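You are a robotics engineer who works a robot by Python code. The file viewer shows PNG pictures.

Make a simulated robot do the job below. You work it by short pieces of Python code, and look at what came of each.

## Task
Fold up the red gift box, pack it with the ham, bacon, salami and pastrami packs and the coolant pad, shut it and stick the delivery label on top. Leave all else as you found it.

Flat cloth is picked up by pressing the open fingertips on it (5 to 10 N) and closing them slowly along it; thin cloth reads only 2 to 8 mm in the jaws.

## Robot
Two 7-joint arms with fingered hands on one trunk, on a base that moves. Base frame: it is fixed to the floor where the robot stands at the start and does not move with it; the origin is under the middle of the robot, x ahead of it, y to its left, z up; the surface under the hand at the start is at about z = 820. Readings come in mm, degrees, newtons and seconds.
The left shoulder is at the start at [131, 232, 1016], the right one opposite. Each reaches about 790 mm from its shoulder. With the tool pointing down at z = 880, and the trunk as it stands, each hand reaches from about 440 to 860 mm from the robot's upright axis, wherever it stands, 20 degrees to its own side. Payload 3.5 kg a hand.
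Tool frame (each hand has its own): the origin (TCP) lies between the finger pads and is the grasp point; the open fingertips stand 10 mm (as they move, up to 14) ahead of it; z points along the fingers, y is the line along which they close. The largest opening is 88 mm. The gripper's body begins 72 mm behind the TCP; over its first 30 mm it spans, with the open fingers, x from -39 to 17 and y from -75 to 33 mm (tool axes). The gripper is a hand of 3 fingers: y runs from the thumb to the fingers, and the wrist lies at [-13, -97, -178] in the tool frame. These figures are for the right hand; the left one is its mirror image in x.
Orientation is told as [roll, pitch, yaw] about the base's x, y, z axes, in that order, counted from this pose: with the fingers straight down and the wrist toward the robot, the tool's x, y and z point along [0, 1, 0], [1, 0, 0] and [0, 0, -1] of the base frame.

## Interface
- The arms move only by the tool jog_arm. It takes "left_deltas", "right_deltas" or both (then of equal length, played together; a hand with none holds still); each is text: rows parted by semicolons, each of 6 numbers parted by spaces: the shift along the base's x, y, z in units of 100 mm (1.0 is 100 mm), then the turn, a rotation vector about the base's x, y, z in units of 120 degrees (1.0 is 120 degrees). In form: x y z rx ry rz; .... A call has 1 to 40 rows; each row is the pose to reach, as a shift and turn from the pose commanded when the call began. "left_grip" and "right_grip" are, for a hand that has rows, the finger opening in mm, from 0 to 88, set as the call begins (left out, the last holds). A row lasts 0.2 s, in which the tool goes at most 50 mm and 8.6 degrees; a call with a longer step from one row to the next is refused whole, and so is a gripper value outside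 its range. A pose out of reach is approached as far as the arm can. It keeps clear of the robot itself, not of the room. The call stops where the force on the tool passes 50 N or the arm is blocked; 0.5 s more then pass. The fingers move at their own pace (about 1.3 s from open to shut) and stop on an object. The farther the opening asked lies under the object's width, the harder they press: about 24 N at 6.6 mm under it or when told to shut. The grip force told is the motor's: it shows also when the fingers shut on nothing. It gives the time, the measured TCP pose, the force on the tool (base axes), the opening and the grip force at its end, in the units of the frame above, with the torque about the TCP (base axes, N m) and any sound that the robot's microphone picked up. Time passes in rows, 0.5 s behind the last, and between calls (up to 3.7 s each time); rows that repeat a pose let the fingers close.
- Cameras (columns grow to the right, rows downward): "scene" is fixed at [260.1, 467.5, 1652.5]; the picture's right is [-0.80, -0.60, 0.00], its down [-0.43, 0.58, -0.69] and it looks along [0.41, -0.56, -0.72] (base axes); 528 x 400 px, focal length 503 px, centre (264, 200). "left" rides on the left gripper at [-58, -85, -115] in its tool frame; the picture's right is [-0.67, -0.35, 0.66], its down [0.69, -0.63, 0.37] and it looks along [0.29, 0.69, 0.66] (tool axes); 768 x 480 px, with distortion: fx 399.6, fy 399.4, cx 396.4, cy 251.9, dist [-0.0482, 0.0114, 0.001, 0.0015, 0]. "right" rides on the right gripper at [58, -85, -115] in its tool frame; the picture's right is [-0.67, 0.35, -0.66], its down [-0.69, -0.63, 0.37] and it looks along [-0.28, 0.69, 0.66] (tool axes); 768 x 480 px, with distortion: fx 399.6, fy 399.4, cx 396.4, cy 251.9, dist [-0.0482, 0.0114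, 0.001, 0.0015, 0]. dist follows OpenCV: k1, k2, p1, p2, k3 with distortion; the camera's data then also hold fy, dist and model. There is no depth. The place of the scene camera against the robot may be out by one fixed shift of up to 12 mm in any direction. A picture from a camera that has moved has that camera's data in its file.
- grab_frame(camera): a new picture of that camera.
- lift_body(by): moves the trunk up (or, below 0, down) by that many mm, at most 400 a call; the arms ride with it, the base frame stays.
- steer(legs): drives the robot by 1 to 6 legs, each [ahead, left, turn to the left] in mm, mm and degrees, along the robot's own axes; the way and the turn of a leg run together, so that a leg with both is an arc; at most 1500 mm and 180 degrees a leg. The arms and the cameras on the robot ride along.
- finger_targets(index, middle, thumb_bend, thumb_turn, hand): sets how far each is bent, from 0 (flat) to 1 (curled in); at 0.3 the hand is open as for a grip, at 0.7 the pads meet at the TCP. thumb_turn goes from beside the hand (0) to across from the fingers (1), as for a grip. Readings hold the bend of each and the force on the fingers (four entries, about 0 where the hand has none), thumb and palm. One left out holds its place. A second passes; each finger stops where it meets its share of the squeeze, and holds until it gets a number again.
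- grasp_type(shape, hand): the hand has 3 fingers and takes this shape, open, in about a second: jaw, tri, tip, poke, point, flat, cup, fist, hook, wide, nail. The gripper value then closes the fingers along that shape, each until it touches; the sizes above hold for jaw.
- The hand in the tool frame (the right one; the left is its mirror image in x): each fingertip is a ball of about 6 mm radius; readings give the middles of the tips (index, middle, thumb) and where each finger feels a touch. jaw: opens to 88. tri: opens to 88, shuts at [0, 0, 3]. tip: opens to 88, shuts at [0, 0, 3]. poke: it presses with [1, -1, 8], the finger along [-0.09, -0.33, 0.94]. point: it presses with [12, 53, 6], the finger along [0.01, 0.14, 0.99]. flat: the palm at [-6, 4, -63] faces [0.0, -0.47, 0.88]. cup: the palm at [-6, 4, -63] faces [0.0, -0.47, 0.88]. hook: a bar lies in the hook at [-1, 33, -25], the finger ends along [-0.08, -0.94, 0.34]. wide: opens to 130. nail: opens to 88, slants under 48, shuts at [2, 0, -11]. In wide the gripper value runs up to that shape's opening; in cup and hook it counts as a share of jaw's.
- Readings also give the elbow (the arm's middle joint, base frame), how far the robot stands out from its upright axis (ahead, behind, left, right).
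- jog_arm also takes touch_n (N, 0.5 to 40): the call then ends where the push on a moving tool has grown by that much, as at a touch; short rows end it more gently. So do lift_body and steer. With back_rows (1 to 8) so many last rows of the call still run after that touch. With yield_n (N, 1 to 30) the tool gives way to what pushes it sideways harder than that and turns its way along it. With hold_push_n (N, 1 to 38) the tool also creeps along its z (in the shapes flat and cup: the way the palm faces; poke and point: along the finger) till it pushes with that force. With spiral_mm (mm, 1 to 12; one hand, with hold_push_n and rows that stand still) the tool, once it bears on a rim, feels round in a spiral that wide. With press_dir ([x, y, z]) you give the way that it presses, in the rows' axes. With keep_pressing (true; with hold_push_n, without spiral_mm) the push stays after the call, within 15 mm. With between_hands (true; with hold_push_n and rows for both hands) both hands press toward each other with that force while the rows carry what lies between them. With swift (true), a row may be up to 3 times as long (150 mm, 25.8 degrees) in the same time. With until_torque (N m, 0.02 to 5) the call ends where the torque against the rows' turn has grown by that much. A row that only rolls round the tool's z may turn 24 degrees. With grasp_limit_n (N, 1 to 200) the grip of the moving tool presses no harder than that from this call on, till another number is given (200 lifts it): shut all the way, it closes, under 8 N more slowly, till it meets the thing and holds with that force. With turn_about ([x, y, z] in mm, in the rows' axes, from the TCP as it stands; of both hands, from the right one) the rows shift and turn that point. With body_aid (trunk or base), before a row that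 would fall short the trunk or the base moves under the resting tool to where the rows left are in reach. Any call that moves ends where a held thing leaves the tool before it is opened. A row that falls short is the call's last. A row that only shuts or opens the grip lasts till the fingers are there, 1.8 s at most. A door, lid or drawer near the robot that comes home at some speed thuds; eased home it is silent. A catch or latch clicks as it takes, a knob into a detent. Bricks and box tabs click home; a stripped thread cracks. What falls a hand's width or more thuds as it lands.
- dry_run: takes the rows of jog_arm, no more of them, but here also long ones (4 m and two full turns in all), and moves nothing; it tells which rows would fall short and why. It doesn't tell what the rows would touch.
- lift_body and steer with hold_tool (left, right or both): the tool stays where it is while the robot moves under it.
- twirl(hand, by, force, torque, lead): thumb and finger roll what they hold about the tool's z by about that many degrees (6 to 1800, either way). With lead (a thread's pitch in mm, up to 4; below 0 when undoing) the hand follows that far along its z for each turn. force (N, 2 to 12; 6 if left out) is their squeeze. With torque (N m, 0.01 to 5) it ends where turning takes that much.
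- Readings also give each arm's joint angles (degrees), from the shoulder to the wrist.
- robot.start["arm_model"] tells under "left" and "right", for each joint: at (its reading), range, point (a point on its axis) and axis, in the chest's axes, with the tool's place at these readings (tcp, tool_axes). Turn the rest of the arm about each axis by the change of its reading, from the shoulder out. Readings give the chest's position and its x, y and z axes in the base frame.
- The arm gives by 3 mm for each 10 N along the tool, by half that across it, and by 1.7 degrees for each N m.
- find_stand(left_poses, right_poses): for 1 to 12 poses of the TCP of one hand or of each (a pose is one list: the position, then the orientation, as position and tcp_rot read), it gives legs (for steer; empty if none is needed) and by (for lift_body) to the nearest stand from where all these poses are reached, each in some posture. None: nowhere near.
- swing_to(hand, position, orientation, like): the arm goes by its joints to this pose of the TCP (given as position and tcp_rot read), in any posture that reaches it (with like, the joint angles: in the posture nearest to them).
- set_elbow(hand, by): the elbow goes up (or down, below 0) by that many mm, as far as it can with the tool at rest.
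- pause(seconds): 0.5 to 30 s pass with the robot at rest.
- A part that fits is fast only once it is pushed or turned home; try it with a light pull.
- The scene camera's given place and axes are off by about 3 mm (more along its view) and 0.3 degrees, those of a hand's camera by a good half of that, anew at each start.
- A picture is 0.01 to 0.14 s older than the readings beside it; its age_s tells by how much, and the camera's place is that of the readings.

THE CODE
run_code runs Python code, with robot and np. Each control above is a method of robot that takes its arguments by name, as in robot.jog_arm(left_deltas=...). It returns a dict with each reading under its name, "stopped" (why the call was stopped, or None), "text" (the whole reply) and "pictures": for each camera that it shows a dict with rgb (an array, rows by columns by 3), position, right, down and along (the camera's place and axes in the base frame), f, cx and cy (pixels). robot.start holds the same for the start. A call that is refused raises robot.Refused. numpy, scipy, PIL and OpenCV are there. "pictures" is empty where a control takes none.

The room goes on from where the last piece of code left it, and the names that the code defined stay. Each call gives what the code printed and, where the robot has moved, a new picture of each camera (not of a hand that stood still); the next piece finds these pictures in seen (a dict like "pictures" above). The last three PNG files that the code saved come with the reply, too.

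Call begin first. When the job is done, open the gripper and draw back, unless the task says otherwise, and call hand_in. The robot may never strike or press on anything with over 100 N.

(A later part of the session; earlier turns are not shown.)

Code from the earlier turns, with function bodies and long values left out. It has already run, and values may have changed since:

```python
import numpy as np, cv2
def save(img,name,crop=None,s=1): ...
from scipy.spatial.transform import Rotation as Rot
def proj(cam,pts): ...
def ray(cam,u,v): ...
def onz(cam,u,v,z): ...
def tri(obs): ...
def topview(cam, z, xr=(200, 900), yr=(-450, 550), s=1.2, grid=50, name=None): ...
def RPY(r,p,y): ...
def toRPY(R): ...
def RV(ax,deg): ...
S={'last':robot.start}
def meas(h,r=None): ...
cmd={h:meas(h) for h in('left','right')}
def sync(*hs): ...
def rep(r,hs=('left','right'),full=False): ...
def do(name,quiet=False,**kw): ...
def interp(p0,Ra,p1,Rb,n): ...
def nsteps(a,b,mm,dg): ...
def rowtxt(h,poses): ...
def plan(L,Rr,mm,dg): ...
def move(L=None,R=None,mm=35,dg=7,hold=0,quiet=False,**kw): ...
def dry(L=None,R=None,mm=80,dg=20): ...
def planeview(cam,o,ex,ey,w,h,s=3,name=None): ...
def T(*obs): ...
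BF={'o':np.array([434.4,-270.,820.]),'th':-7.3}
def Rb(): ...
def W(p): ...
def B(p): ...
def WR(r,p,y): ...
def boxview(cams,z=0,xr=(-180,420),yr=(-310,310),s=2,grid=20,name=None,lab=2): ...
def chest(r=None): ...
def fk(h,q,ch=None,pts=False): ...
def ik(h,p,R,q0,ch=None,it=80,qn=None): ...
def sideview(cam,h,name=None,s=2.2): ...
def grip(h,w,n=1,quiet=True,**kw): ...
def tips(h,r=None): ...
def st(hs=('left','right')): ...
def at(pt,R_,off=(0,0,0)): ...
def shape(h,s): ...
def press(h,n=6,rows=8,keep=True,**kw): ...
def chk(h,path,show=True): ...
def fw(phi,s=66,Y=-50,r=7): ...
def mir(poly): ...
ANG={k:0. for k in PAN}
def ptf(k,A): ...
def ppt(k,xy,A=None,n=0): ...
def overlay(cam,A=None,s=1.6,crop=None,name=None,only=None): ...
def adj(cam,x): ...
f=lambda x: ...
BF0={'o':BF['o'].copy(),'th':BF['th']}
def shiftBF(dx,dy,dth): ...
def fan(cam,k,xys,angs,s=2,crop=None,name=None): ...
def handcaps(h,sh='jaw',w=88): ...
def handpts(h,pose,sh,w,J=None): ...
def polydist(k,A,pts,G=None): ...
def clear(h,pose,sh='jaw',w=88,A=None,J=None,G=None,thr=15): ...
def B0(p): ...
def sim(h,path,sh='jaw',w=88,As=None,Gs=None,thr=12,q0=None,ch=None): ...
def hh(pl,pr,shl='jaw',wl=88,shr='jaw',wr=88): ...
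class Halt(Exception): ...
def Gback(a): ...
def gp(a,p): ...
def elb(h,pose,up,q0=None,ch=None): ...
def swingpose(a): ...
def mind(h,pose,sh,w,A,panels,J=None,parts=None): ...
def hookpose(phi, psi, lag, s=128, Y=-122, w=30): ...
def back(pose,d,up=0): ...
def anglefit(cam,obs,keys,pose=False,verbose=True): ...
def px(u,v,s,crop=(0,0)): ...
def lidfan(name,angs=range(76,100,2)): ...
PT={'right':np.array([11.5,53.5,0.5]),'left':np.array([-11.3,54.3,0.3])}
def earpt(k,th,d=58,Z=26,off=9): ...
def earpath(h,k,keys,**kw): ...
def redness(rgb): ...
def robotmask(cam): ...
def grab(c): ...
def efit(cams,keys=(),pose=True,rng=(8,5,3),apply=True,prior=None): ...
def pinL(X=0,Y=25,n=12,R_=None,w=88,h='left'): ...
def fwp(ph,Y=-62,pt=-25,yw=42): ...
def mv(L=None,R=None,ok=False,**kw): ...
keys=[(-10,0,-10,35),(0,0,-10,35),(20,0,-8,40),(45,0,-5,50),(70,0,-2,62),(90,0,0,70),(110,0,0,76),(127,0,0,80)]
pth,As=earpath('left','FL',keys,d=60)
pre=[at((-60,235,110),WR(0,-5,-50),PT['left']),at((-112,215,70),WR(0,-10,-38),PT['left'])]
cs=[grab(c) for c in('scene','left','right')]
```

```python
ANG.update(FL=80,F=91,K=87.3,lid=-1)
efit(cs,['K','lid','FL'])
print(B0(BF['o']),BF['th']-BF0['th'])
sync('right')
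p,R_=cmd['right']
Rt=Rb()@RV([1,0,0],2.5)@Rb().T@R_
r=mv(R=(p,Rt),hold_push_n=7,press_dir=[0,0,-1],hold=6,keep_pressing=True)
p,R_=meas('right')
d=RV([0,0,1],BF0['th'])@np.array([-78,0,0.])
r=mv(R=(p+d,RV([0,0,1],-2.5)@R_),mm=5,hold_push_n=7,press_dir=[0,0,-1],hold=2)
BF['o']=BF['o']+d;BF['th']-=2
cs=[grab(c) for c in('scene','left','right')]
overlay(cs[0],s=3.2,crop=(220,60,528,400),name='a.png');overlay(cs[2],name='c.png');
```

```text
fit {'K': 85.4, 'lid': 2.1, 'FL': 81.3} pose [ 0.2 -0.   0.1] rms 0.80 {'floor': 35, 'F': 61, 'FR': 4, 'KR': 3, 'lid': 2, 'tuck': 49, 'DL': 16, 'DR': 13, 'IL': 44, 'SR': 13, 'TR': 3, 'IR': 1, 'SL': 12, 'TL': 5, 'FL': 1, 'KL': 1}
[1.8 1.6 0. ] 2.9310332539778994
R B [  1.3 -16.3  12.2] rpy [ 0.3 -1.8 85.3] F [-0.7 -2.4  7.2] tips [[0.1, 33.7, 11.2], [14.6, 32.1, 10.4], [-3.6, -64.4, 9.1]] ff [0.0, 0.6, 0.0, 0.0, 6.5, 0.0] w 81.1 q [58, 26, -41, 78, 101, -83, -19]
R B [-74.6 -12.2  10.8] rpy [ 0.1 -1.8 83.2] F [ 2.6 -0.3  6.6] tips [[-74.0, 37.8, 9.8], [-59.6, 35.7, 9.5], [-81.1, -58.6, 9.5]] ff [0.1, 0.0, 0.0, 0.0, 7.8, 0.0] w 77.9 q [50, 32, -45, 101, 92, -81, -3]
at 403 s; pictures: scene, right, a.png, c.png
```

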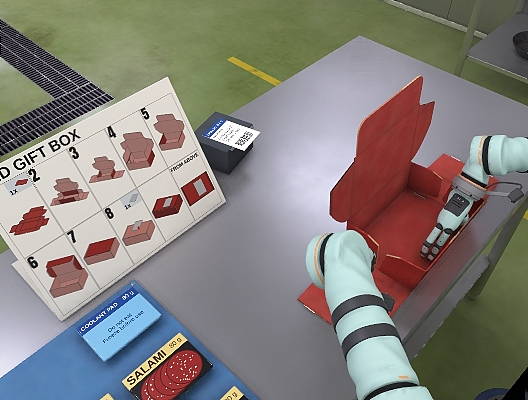

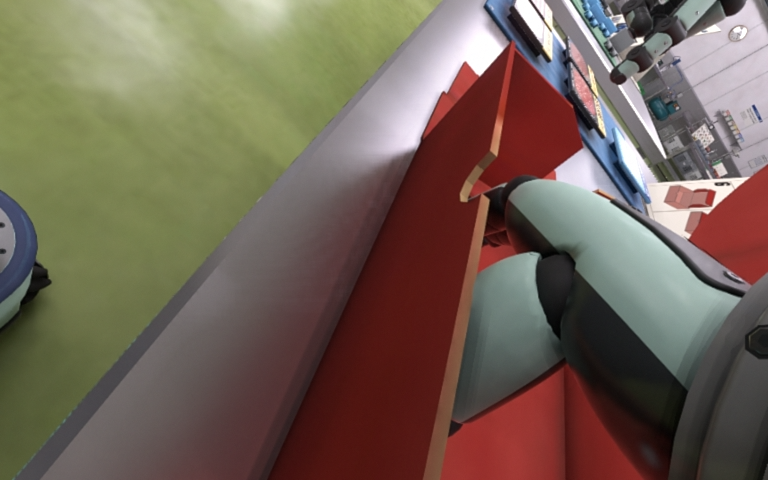

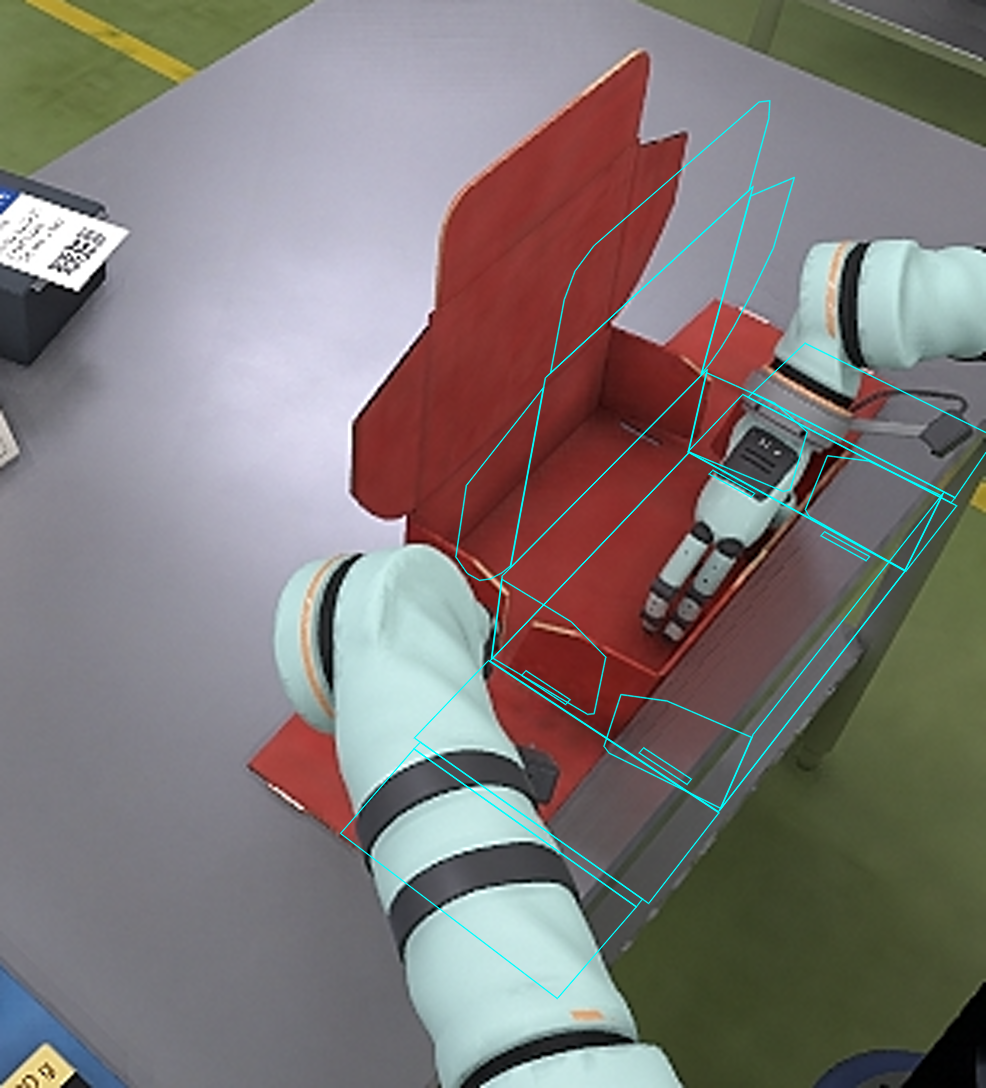

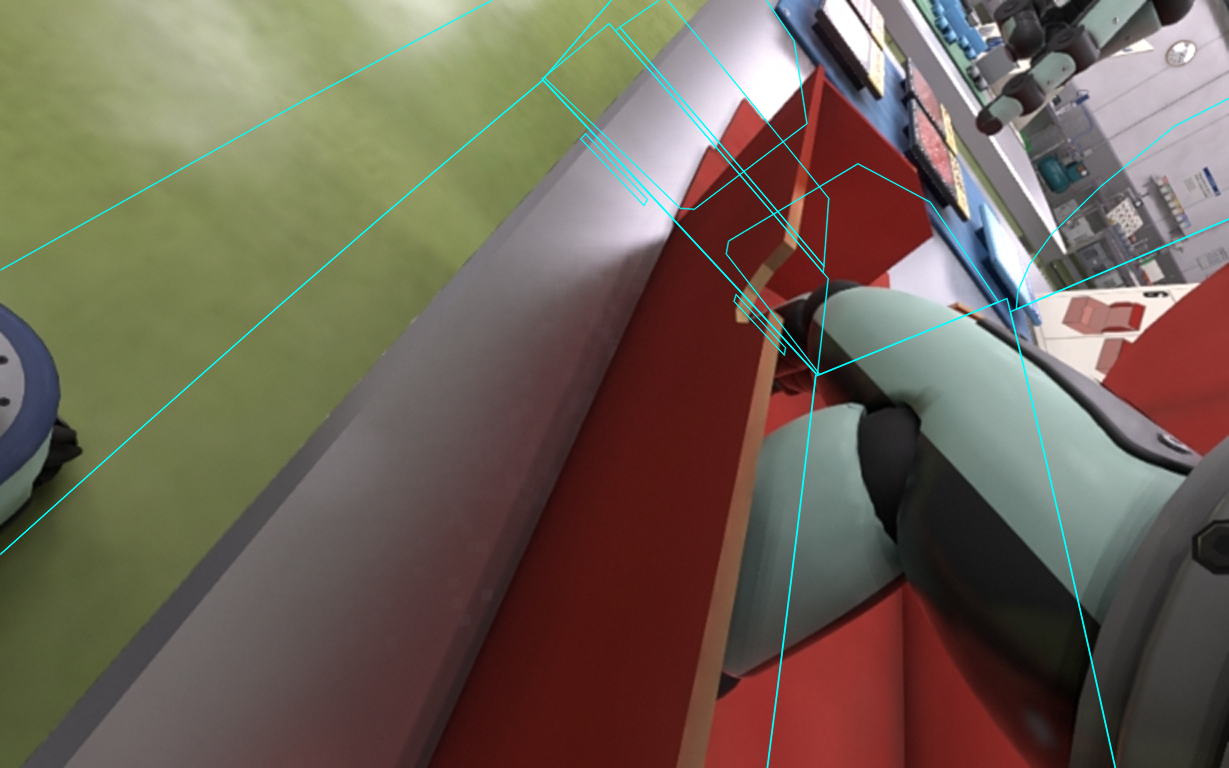

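```python
sync('right');p,R_=cmd['right']
r=mv(R=[(p+Rb()@[4,0,8],R_),(p+Rb()@[55,0,25],R_),(p+Rb()@[60,-30,125],R_)],mm=15)
BF['o']=BF['o']-d;BF['th']+=2
shiftBF(-6,0,-1.5)
r=mv(R=at((-30,-200,150),WR(0,-5,65)),L=at((-30,230,160),WR(0,-5,-65)))
cs=[grab(c) for c in('scene','left','right')]
efit(cs,['K','lid','F'],rng=(12,8,5,3))
overlay(cs[0],s=3.2,crop=(220,60,528,360),name='a.png');overlay(cs[1],name='b.png');overlay(cs[2],name='c.png');
```

```text
R B [ 63.2 -45.9 132.1] rpy [ 0.2 -2.3 85.1] F [-0.4  0.2  0.3] tips [[62.2, 4.2, 131.5], [76.6, 2.5, 131.2], [58.5, -95.5, 129.4]] ff [0.0, 0.0, 0.0, 0.1, 0.1, 0.0] w 82.4 q [66, 38, -40, 94, 113, -90, -1]
L B [-31.5 230.3 160.5] rpy [ -0.1  -5.  -65.4] F [-0.2 -0.2  0.4] tips [[-20.3, 176.6, 164.6], [-28.8, 243.7, 208.6], [-35.5, 202.4, 184.4]] ff [0.1, 0.0, 0.0, 0.0, 0.0, 0.0] w 0.0 q [58, 83, -45, 109, 128, -63, -14]
R B [ -33.8 -200.9  150.3] rpy [ 0.  -5.4 65.2] F [-0.6 -0.1  0.2] tips [[-17.7, -153.5, 152.4], [-4.7, -159.9, 152.2], [-55.0, -245.7, 144.9]] ff [0.0, 0.0, 0.1, 0.0, 0.0, 0.0] w 82.4 q [46, 62, -23, 111, 115, -83, 4]
fit {'K': 87.5, 'lid': -2.8, 'F': 83.0} pose [-1.4  1.5  0.1] rms 0.68 {'floor': 7, 'F': 48, 'FR': 11, 'KR': 12, 'lid': 7, 'tuck': 50, 'DL': 39, 'DR': 52, 'IL': 59, 'SR': 32, 'TR': 6, 'IR': 58, 'K': 3, 'SL': 32, 'TL': 6, 'FL': 7, 'KL': 8}
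at 409 s; pictures: scene, right, left, a.png, b.png, c.png
```

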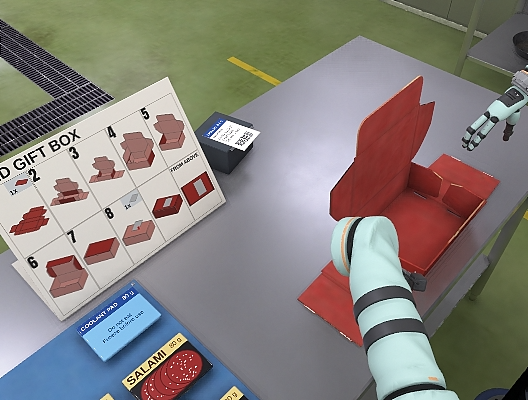

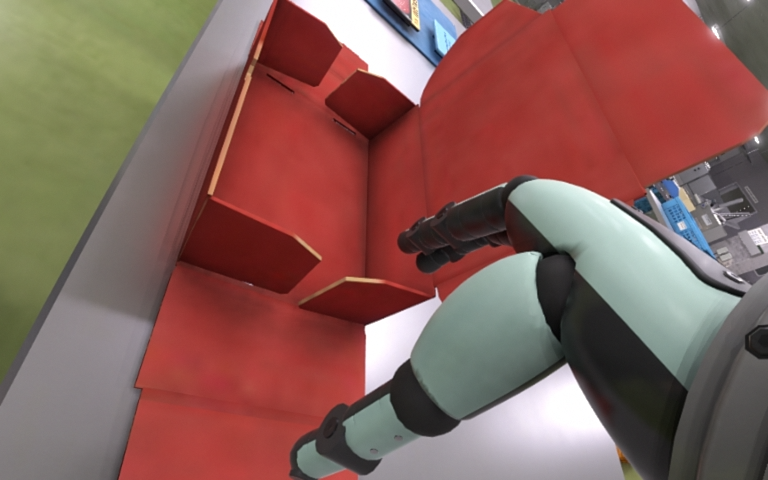

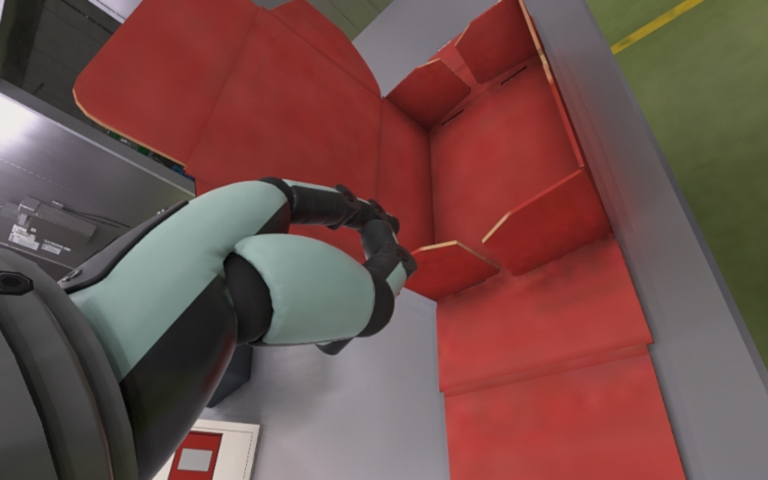

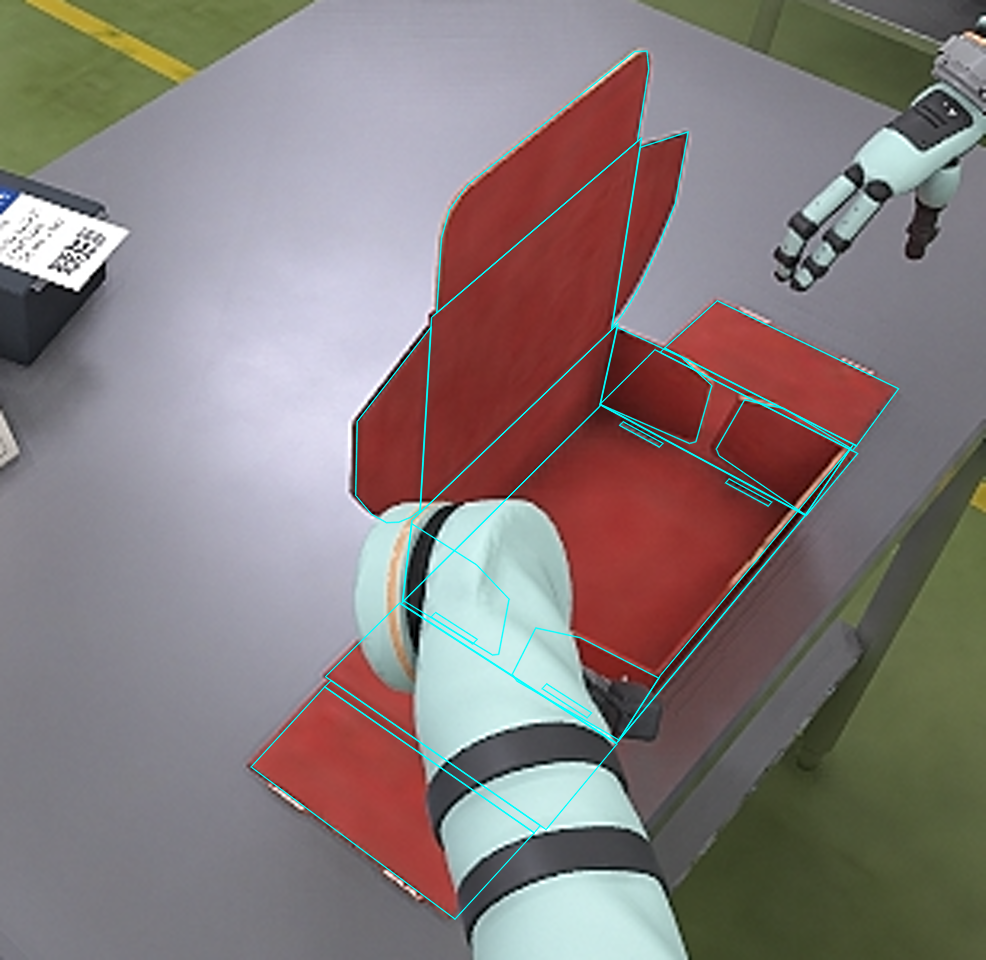

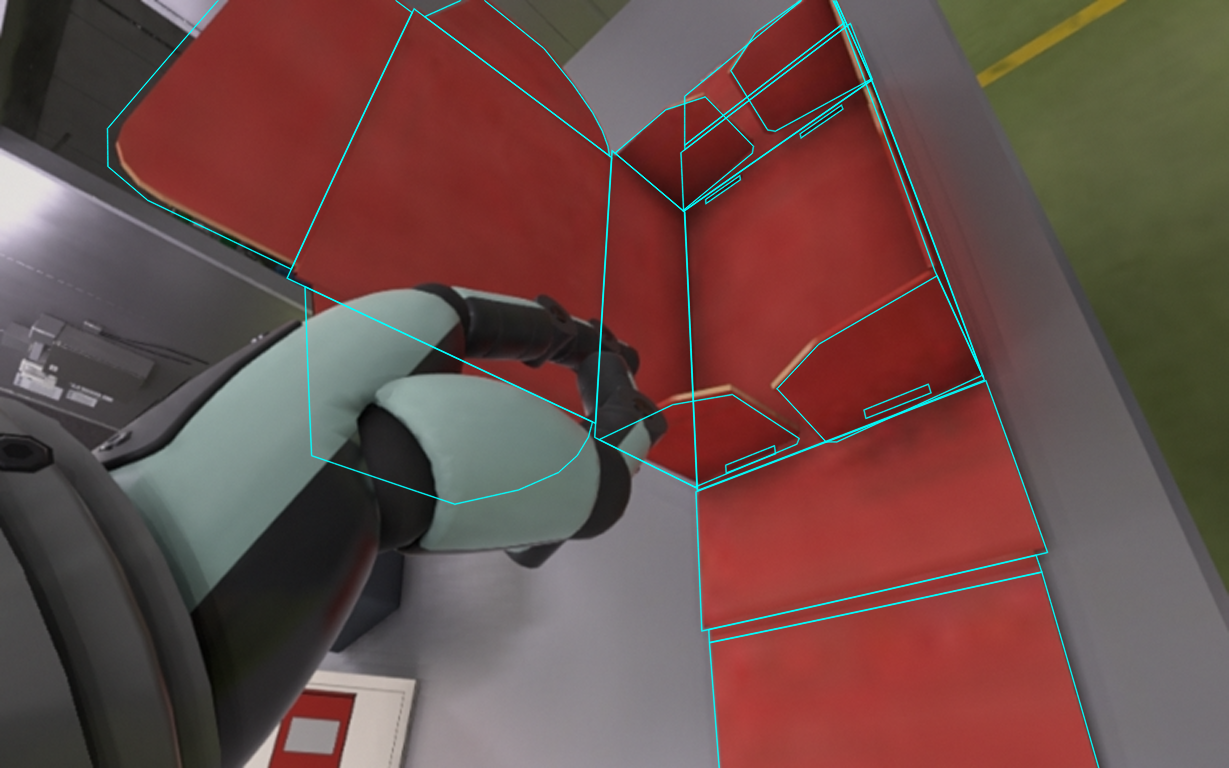

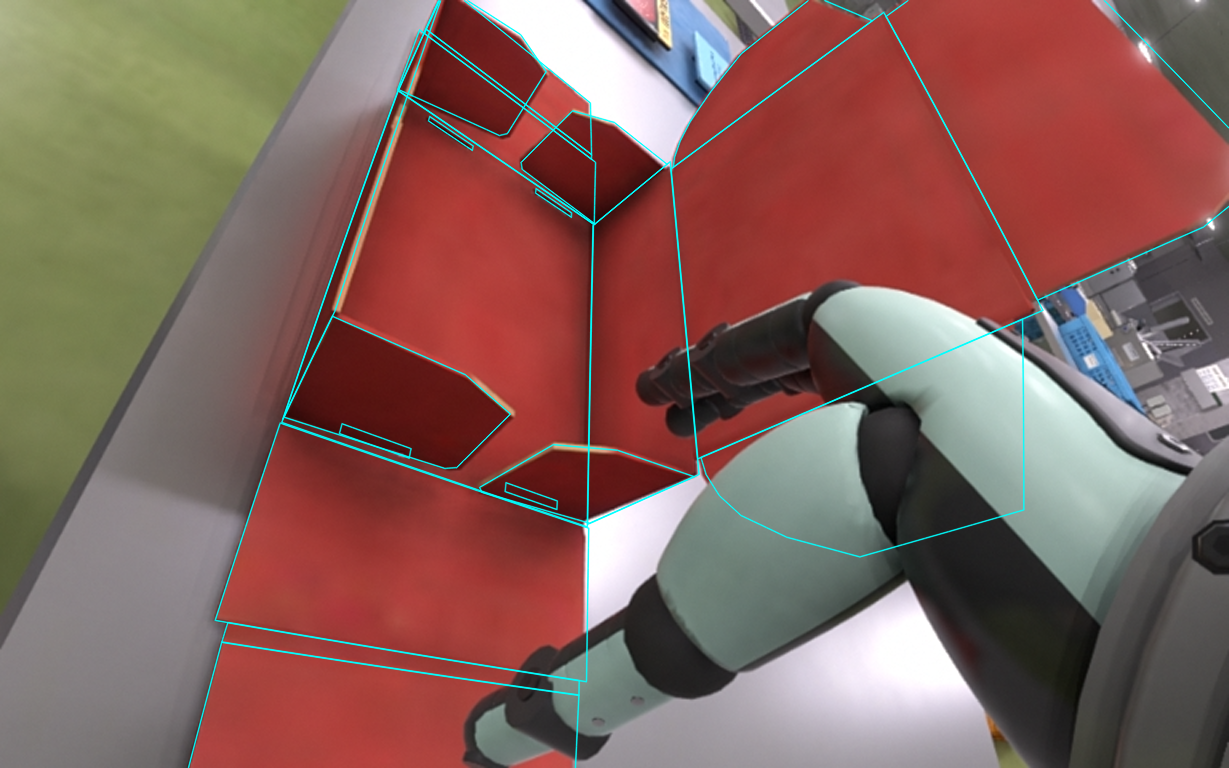

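```python
ANG['F']=84.5
print(B0(BF['o']),BF['th']-BF0['th'])
Rg=WR(0,-10,3)
gpz=lambda s_:ppt('F',(-80-s_,-32),n=-1.5)
pth=[at((-60,-80,140),WR(0,-10,25)),at(gpz(105),Rg),at(gpz(55),Rg)]
sim('right',pth,w=36)
r=mv(R=pth[0],right_grip=36)
r=do('set_elbow',hand='right',by=60,quiet=True);st(['right'])
r=mv(R=pth[1],mm=15)
r=mv(R=pth[2],mm=8)
r=grip('right',0,n=2,grasp_limit_n=12);st(['right'])
```

```text
[-5.6  2.8  0. ] 1.5505408457791887
[-60. -80. 140.] [  57   47  -44  131   68 -101   85]  
[-92. -32. 107.] [  60   28  -57  129   71 -142  132]  
[-87. -32.  57.] [  56   30  -62  125   56 -128  125]  
R B [-56.5 -79.6 141. ] rpy [ 0.1 -9.8 24.5] F [ 0.   0.  -0.2] tips [[-36.7, -64.7, 140.1], [-31.3, -77.6, 142.5], [-77.6, -89.1, 135.1]] ff [0.0, 0.1, 0.0, 0.0, 0.0, 0.0] w 35.7 q [57, 46, -43, 132, 69, -103, 86]
R B [-56.7 -79.5 140.6] rpy [ 0.1 -9.8 24.5] F [0.2 0.1 1. ] tips [[-36.8, -64.6, 139.7], [-31.4, -77.5, 142.1], [-77.7, -89.0, 134.7]] ff [0.0, 0.0, 0.0, 0.1, 0.1, 0.0] w 35.6 q [68, 54, -55, 132, 67, -93, 92]
R B [-93.2 -33.5 106.6] rpy [ 0.  -9.9  3.3] F [-1.   0.9 -0.6] tips [[-69.4, -26.8, 105.7], [-69.0, -40.8, 108.1], [-116.3, -34.8, 100.6]] ff [0.0, 0.0, 0.0, 0.0, 0.0, 0.0] w 35.6 q [72, 36, -68, 131, 76, -134, 141]
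R B [-88.7 -32.1  56.2] rpy [ 0.  -9.8  3.4] F [ 0.  -0.2  0.2] tips [[-64.8, -25.3, 55.3], [-64.4, -39.3, 57.7], [-111.8, -33.3, 50.3]] ff [0.0, 0.0, 0.0, 0.1, 0.0, 0.0] w 35.6 q [67, 34, -72, 127, 62, -125, 135]
R B [-88.5 -32.1  56.1] rpy [ 0.  -9.8  3.3] F [0.6 0.5 0.1] tips [[-88.8, -29.2, 53.5], [-86.9, -40.1, 54.1], [-97.2, -32.2, 51.2]] ff [11.0, 1.1, 0.1, 0.1, 12.1, 0.0] w 0.0 q [67, 34, -72, 127, 62, -125, 135]
at 418 s; pictures: scene, right
```

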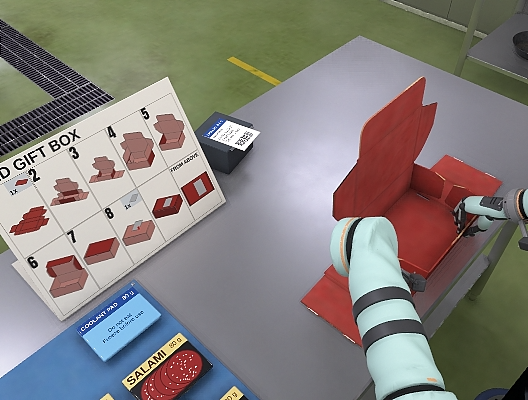

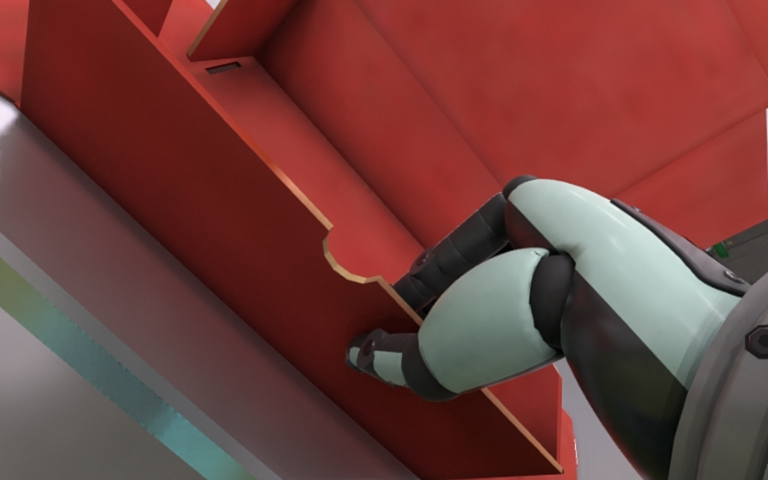

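```python
p,R_=cmd['right']
r=mv(R=(p+[0,0,3],R_))
r=do('steer',legs=[[-65,0,0]],quiet=True);print(r['stopped']);st(['right'])
p,R_=cmd['right']
r=mv(R=(p+[0,0,-2],R_))
r=grip('right',36,n=2,grasp_limit_n=200)
p,R_=cmd['right']
r=mv(R=(p+[0,0,55],R_),mm=15)
shiftBF(-70,0,0)
r=mv(R=[at((-50,-90,140),WR(0,-10,25)),at((-30,-200,150),WR(0,-5,65))])
cs=[grab(c) for c in('scene','left','right')]
efit(cs,['K','lid','F'],rng=(14,10,8,5,3))
print(B0(BF['o']),BF['th']-BF0['th'],B([*S['last']['robot x, y, heading'][:2],820]))
overlay(cs[0],s=3.2,crop=(220,60,528,400),name='a.png');overlay(cs[1],name='b.png');overlay(cs[2],name='c.png');
```

```text
R B [-87.7 -32.1  58. ] rpy [-0.1 -9.8  3.5] F [ 0.4  0.3 -0.4] tips [[-88.0, -29.2, 55.4], [-85.5, -42.4, 56.6], [-97.0, -32.7, 54.4]] ff [11.4, 1.5, 0.0, 0.1, 12.7, 0.1] w 0.0 q [67, 34, -72, 127, 62, -126, 135]
None
R B [-152.4  -31.5   59.5] rpy [-0.2 -9.7  3. ] F [-0.7 -0.8 -0.1] tips [[-152.8, -27.7, 57.6], [-150.3, -41.9, 58.1], [-163.3, -33.1, 55.2]] ff [9.6, 2.3, 0.0, 0.0, 12.1, 0.0] w 0.0 q [67, 34, -72, 127, 63, -126, 136]
R B [-153.1  -31.    57.5] rpy [-0.2 -9.7  3. ] F [-0.3 -0.5  0.1] tips [[-151.7, -26.8, 54.8], [-150.4, -40.1, 55.4], [-162.5, -32.1, 54.4]] ff [8.0, 3.3, 0.0, 0.1, 11.7, 0.1] w 0.0 q [67, 34, -72, 127, 63, -126, 136]
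R B [-152.4  -32.4  113. ] rpy [-0.1 -9.7  3. ] F [-0.4  0.5  0.3] tips [[-128.0, -26.7, 113.3], [-127.9, -40.3, 114.1], [-176.6, -33.4, 106.1]] ff [0.1, 0.1, 0.0, 0.0, 0.0, 0.1] w 34.9 q [72, 35, -66, 130, 77, -135, 141]
R B [ -30.9 -200.   152.3] rpy [-0.1 -5.1 64.9] F [-0.3 -1.  -0.3] tips [[-24.5, -175.9, 150.7], [-12.5, -182.2, 151.4], [-41.7, -222.3, 147.4]] ff [0.0, 0.0, 0.1, 0.0, 0.0, 0.0] w 34.9 q [57, 74, -41, 113, 118, -66, -2]
fit {'K': 86.6, 'lid': -2.7, 'F': 85.0} pose [-4.7  9.2  6. ] rms 0.62 {'F': 62, 'FR': 9, 'KR': 11, 'lid': 8, 'tuck': 49, 'DL': 30, 'DR': 63, 'SL': 33, 'TL': 7, 'IL': 50, 'SR': 12, 'IR': 65, 'floor': 2, 'K': 4, 'FL': 2, 'KL': 8, 'TR': 2}
[-80.5  10.    0. ] 7.578768330927707 [-504.7   41.1    0. ]
at 426 s; pictures: scene, right, left, a.png, b.png, c.png
```

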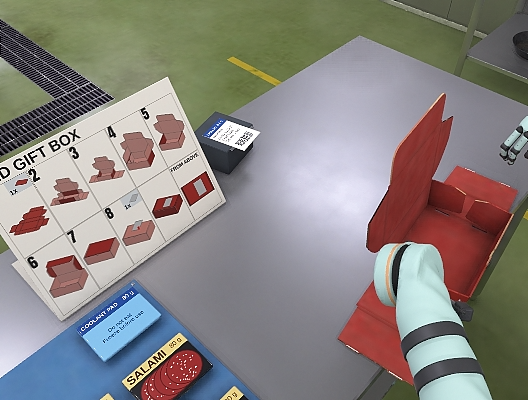

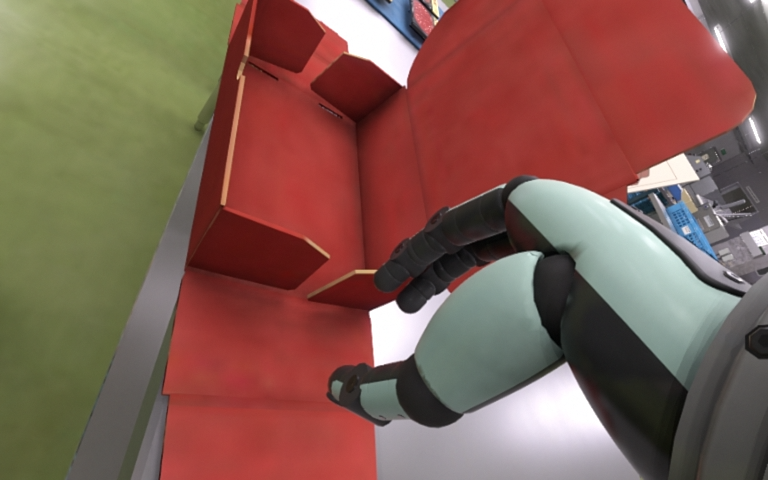

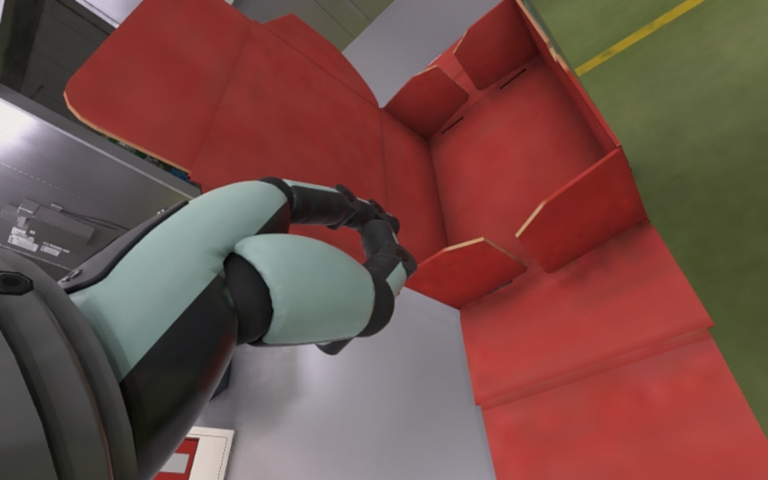

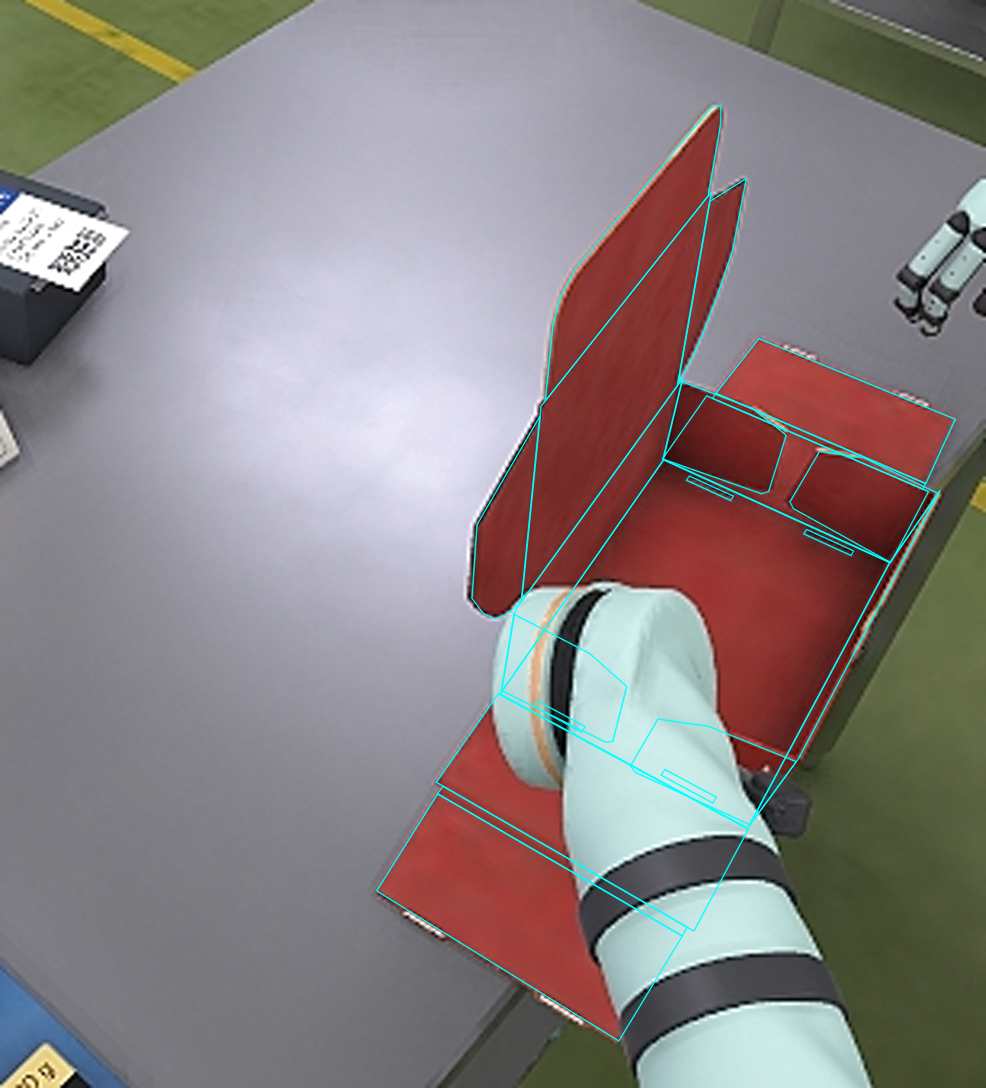

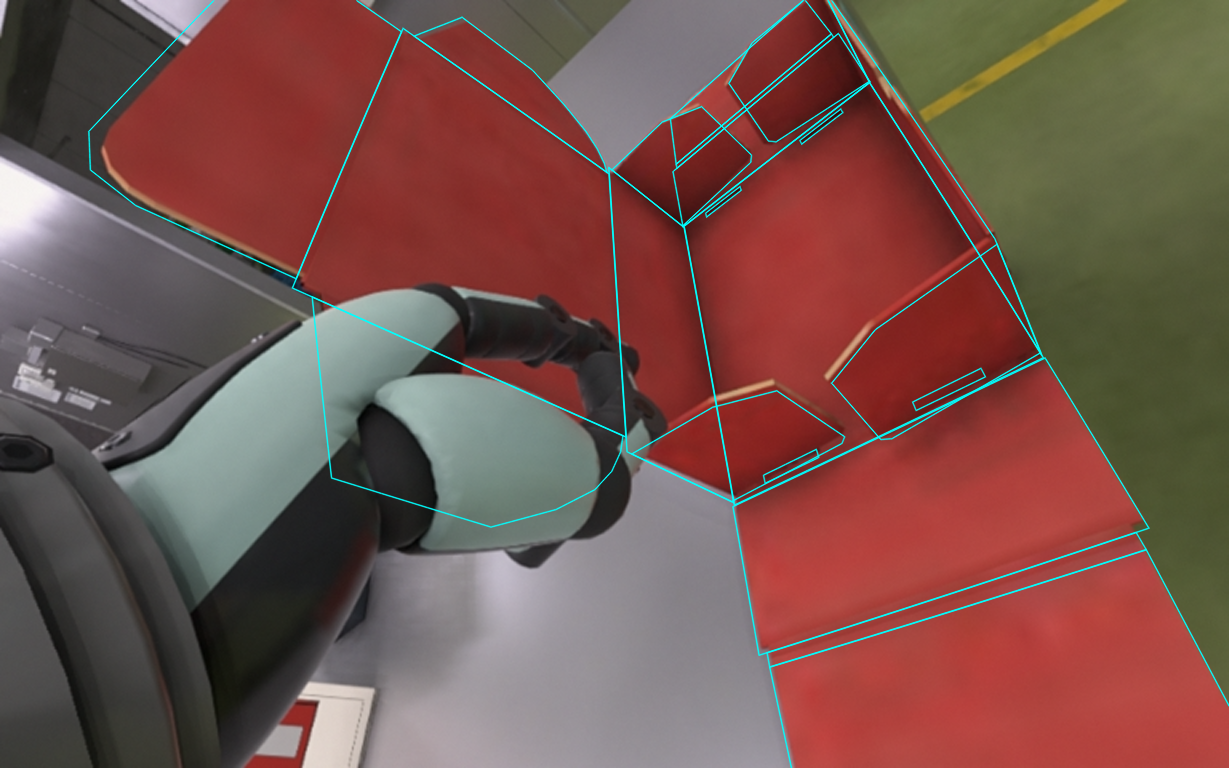

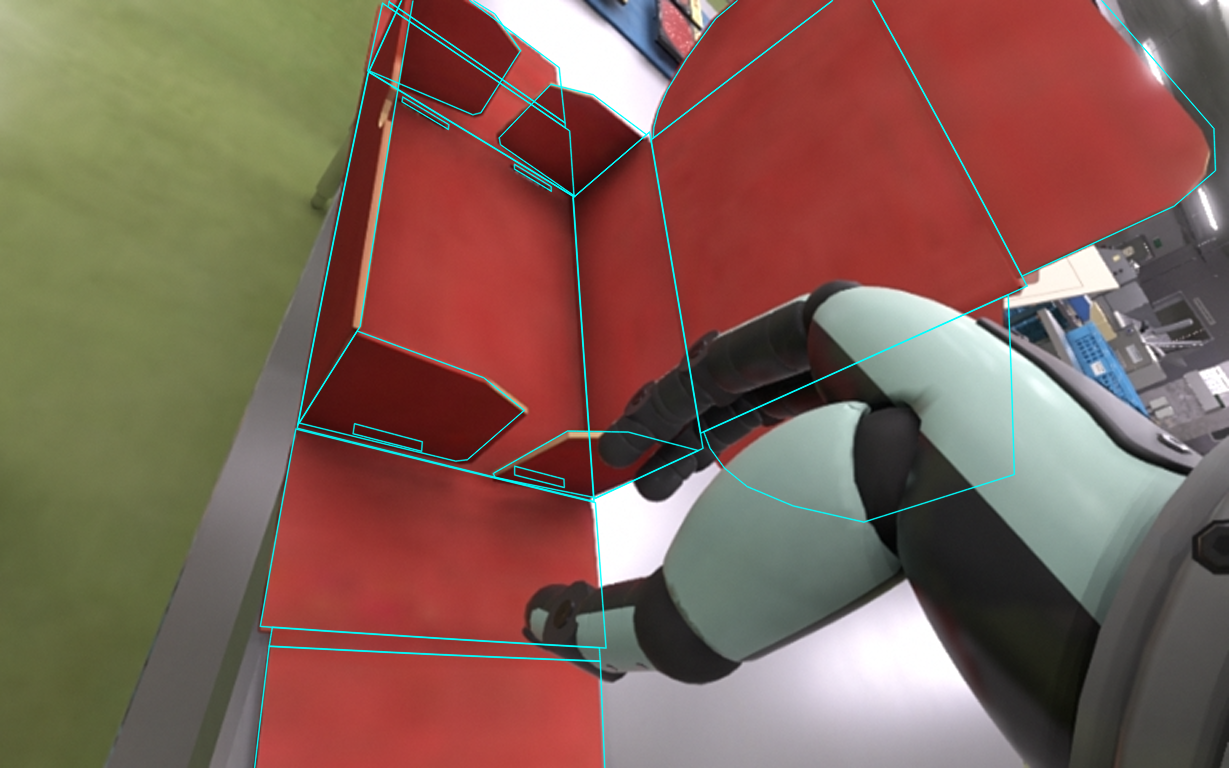

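```python
RRp=WR(0,-1,86)
r=mv(R=[at((5,-60,125),RRp),at((5,0,100),RRp)],right_grip=88)
pinL(5,0,14,RRp,h='right')
def sidept(sd,al,X=-62,s=68,off=9.5):
    sg=1 if sd=='L' else -1
    return ppt('S'+sd,(X,sg*(124.5+s)),dict(ANG,**{'S'+sd:al}),n=-off)
als=[-14,0,15,30,45,60,75,88]
Rs=WR(0,-58,-12)
pthS=[at(sidept('L',a),Rs,PT['left']) for a in als]
preS=[at((-70,300,90),WR(0,-30,-40),PT['left']),at((-110,240,40),WR(0,-50,-25),PT['left']),at((-110,200,-25),Rs,PT['left'])]
sim('left',preS+pthS,sh='point',As=[ANG]*3+[dict(ANG,SL=max(a,0)) for a in als],thr=14);dry(L=preS+pthS)
```

```text
R B [  6.4  -1.4 102.9] rpy [ 0.2 -1.  85.9] F [ 1.1  0.7 -0.3] tips [[5.0, 48.0, 100.7], [19.5, 48.7, 100.1], [3.5, -51.2, 101.5]] ff [0.0, 0.1, 0.0, 0.1, 0.0, 0.0] w 82.0 q [76, 34, -55, 84, 116, -79, -13]
R B [ 4.   0.1 22.8] rpy [ 0.1 -1.1 85.8] F [0.5 0.6 0. ] tips [[2.7, 49.6, 20.7], [17.2, 50.2, 20.1], [1.0, -49.7, 21.3]] ff [0.0, 0.0, 0.0, 0.0, 0.0, 0.0] w 82.0 q [68, 30, -57, 80, 109, -73, -21]
["stopped in row 5 (right hand): the force on the tool changed by as much as was asked; the commanded pose now lies on the row's line, as far along as the tool got"]
R B [ 4.6  1.7 10.9] rpy [ 0.3 -1.  85.9] F [0.2 0.2 0. ] tips [[3.2, 51.2, 8.7], [17.6, 51.8, 8.0], [1.6, -48.1, 9.5]] ff [0.1, 0.0, 0.0, 0.0, 0.0, 0.0] w 82.0 q [67, 29, -57, 78, 108, -72, -22]
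R B [ 2.6  1.4 11.1] rpy [-0.7 -2.  86. ] F [ 0.2 -4.2 15.7] tips [[1.1, 50.9, 9.7], [15.7, 50.5, 9.0], [-0.3, -48.4, 8.9]] ff [0.0, 13.3, 0.1, 0.0, 2.1, 0.0] w 81.5 q [66, 29, -56, 78, 107, -72, -24]
[-99. 339.  63.] [-35  80  11 125 154  -9 -84]  
[-137.  265.   -1.] [ -32   27   -1  126  135  -14 -106]  
[-136.  217.  -71.] [ -30  -12    4  108  141  -38 -128]  
[-88. 205. -69.] [ -22  -11    4  105  137  -31 -128]  index-SL:8 index-TL:11
[-88. 210. -53.] [ -23   -9    3  109  135  -28 -126]  index-SL:-7 index-TL:-2 index-IL:5
[-88. 210. -35.] [ -24   -6    0  113  132  -23 -124]  index-SL:-6 index-TL:-3 index-IL:3
[-88. 205. -18.] [ -24   -4   -2  117  129  -18 -123]  index-SL:-4 index-TL:-3 index-IL:3
[-88. 196.  -2.] [ -25   -3   -5  120  126  -13 -122]  index-SL:-2 index-TL:-1 index-IL:3
[-88. 184.  11.] [ -25   -1   -9  123  123   -8 -122]  index-SL:-1 index-TL:0 index-IL:4
[-88. 168.  20.] [ -24   -1  -12  124  121   -4 -124]  index-SL:0 index-TL:2 index-IL:6 thumb-SL:13
[-88. 153.  24.] [ -24   -2  -14  125  119   -2 -125]  index-SL:0 index-FL:1 index-TL:3 index-IL:7 index-F:11 thumb-F:11 thumb-FL:11 thumb-SL:11
every row is in reach
left fingertips at the last pose, as now bent (base frame): [[292.0, -115.0, 889.0], [226.0, -81.0, 864.0], [260.0, -111.0, 877.0]]
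at 435 s; pictures: scene, right
```

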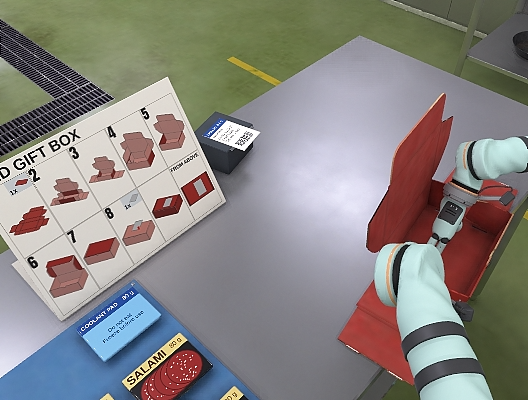

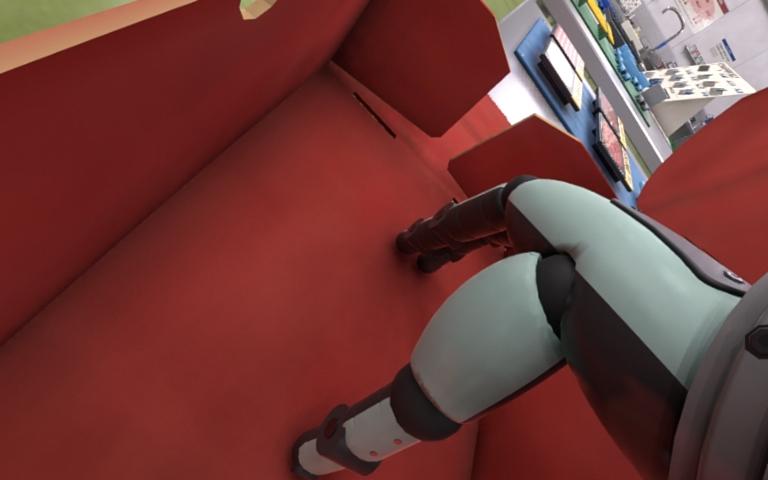

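```python
als=[-22,-8,10,30,45,60,75,88]
pts_=[-48,-48,-46,-42,-38,-34,-30,-28]
pthS=[at(sidept('L',a,X=-58,s=62),WR(0,pt,-42),PT['left']) for a,pt in zip(als,pts_)]
preS=[at((-60,260,110),WR(0,-25,-55),PT['left']),at((-105,240,50),WR(0,-42,-48),PT['left']),at((-105,215,-32),WR(0,-48,-42),PT['left'])]
sim('left',preS+pthS,sh='point',As=[ANG]*3+[dict(ANG,SL=max(a,0)) for a in als],thr=14);dry(L=preS+pthS)
```

```text
[-79. 307.  87.] [-19  95   0 121 164 -21 -81]  
[-124.  278.   14.] [ -24   59   -3  121  156  -23 -100]  
[-125.  248.  -72.] [ -20   36   -8  106  154  -32 -113]  
[-78. 211. -70.] [ -10   35  -14  104  149  -24 -111]  index-SL:4 index-TL:6 index-IL:7 palm-IL:8 middle-IL:10
[-78. 217. -56.] [ -11   38  -14  107  149  -22 -110]  index-TL:-7 index-SL:-6 index-IL:-5 middle-IL:6 palm-IL:9
[-79. 221. -35.] [ -11   44  -15  112  148  -15 -107]  index-SL:-9 index-TL:-7 index-IL:-4 middle-IL:5 palm-IL:8 thumb-SL:9 thumb-IL:11 thumb-TL:11
[-81. 218. -11.] [  -9   55  -20  119  146   -3 -104]  index-IL:-7 index-TL:-6 index-SL:-5 palm-IL:8 middle-IL:10 thumb-SL:13
[-82. 212.   6.] [  -4   65  -26  125  146    8 -102]  index-SL:-3 index-IL:-2 index-TL:-2
[-84. 202.  21.] [   4   74  -35  130  150   19 -103]  index-SL:0 index-TL:1 index-IL:2
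[-85. 190.  33.] [  16   79  -44  135  156   27 -108]  index-SL:0 index-TL:3 index-IL:6 index-FL:14
[-86. 177.  39.] [  23   79  -50  137  161   33 -112]  index-FL:0 index-SL:0 index-TL:6 index-IL:9
every row is in reach
left fingertips at the last pose, as now bent (base frame): [[296.0, -114.0, 883.0], [253.0, -49.0, 898.0], [269.0, -94.0, 890.0]]
at 437 s; pictures: scene
```

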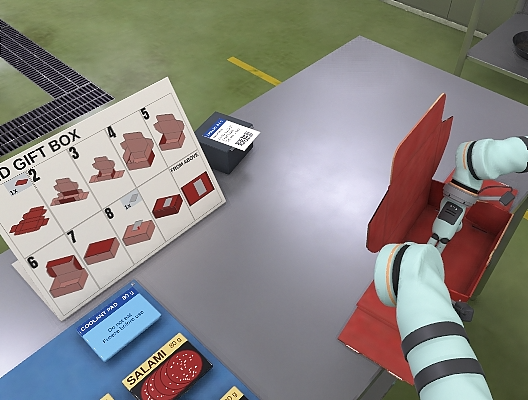

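```python
IT={'left':np.array([-10.,81,-20]),'right':np.array([10.3,81,-20])}
als=[-25,-10,10,30,45,60,75,88]
pts_=[-32,-32,-32,-30,-28,-26,-24,-22]
pthS=[at(sidept('L',a,X=-62,s=58),WR(0,pt,-14),IT['left']) for a,pt in zip(als,pts_)]
preS=[at((-30,230,130),WR(0,-15,-45),IT['left']),at((-105,205,55),WR(0,-28,-25),IT['left']),at((-105,185,-35),WR(0,-32,-14),IT['left'])]
sim('left',preS+pthS,sh='flat',As=[ANG]*3+[dict(ANG,SL=max(a,0)) for a in als],thr=14);dry(L=preS+pthS)
```

```text
[-75. 289.  90.] [ 23 108 -43 132  66  -7  24]  
[-157.  240.   -1.] [-24  57 -18 142  -6 -34  64]  
[-159.  209.  -95.] [-27  25 -22 123 -37 -23  62]  
[-116.  197.  -91.] [-17  27 -24 121 -29 -30  62]  
[-116.  204.  -77.] [-18  30 -24 124 -25 -32  61]  middle-SL:3 middle-TL:3 index-SL:4 middle-IL:4
[-116.  207.  -57.] [-18  32 -24 128 -21 -36  61]  index-SL:-5 middle-SL:-3 middle-TL:-3 middle-IL:-2 index-TL:8 index-IL:14
[-118.  204.  -35.] [-16  35 -24 133 -13 -45  60]  index-SL:-4 middle-SL:4 middle-TL:4 middle-IL:5 index-TL:7 index-IL:12
[-120.  197.  -19.] [-14  36 -25 137  -6 -53  59]  index-SL:-2 index-TL:6 middle-SL:9 middle-TL:9 middle-IL:11 index-IL:12
[-122.  187.   -6.] [-11  35 -26 140  -1 -61  58]  index-SL:-1 index-TL:7 index-IL:12 middle-SL:14
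[-123.  174.    5.] [ -9  32 -27 142   4 -69  58]  index-SL:1 index-TL:7 index-IL:13 index-FL:14 thumb-F:14
[-125.  162.   11.] [ -6  29 -28 143   8 -76  57]  index-FL:1 index-SL:1 index-TL:9 index-F:10 thumb-F:10 thumb-FL:11 index-IL:14
every row is in reach
left fingertips at the last pose, as now bent (base frame): [[275.0, -112.0, 851.0], [209.0, -75.0, 873.0], [242.0, -107.0, 861.0]]
at 439 s; pictures: scene
```

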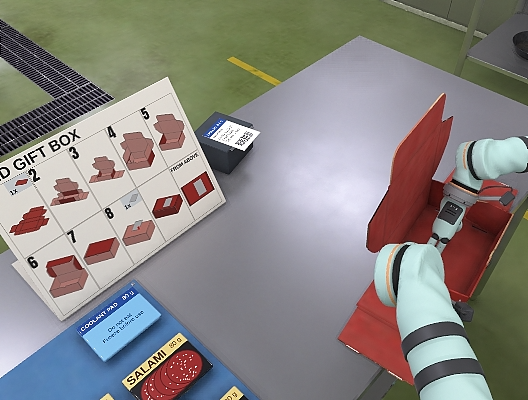

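```python
pthS=[at(sidept('L',a,X=-62,s=58),WR(0,-31,-14),IT['left']) for a in als]
r=shape('left','flat');print(r['left_fingertips'])
r=mv(L=preS,mm=20)
r=mv(L=pthS[0],mm=8)
r=mv(L=pthS[1:5],mm=5,hold=2);st(['right'])
ANG['SL']=46
cs=[grab(c) for c in('scene','left','right')]
overlay(cs[0],s=3.2,crop=(220,60,528,400),name='a.png');overlay(cs[2],name='c.png');
```

```text
[[-10.2, 79.3, -17.8], [9.0, 84.9, -10.2], [-34.8, 47.4, -40.1]]
L B [-159.   208.3  -95.1] rpy [  0.2 -32.  -14.2] F [-0.2  0.3  0.3] tips [[-105.2, 184.0, -34.9], [-92.1, 200.1, -32.6], [-148.2, 170.9, -37.2]] ff [0.0, 0.0, 0.0, 0.0, 0.1, 0.0] w 0.0 q [-22, 36, -31, 124, -48, -34, 87]
L B [-117.3  195.7  -89.5] rpy [  0.1 -30.6 -14.1] F [ 0.4 -0.2  0.2] tips [[-62.0, 171.2, -30.7], [-48.9, 187.3, -28.7], [-105.0, 158.1, -32.0]] ff [0.0, 0.1, 0.1, 0.0, 0.0, 0.0] w 0.0 q [-13, 37, -33, 122, -33, -41, 79]
L B [-115.   196.3  -23.1] rpy [  0.1 -30.4 -13.9] F [-0.2  0.9 -1.8] tips [[-59.7, 171.8, 37.8], [-45.5, 188.7, 36.1], [-102.4, 158.7, 34.3]] ff [2.2, 0.1, 0.0, 0.0, 0.0, 0.1] w 80.6 q [-11, 43, -31, 136, -17, -53, 74]
R B [ 2.9  1.7 11.2] rpy [-0.4 -1.4 86.1] F [ 1.1  0.1 14.8] tips [[1.3, 51.2, 9.3], [14.9, 51.0, 9.4], [-1.1, -45.3, 8.9]] ff [0.0, 8.5, 0.0, 0.0, 5.8, 0.0] w 77.2 q [67, 29, -56, 78, 108, -72, -23]
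at 453 s; pictures: scene, left, a.png, c.png
```

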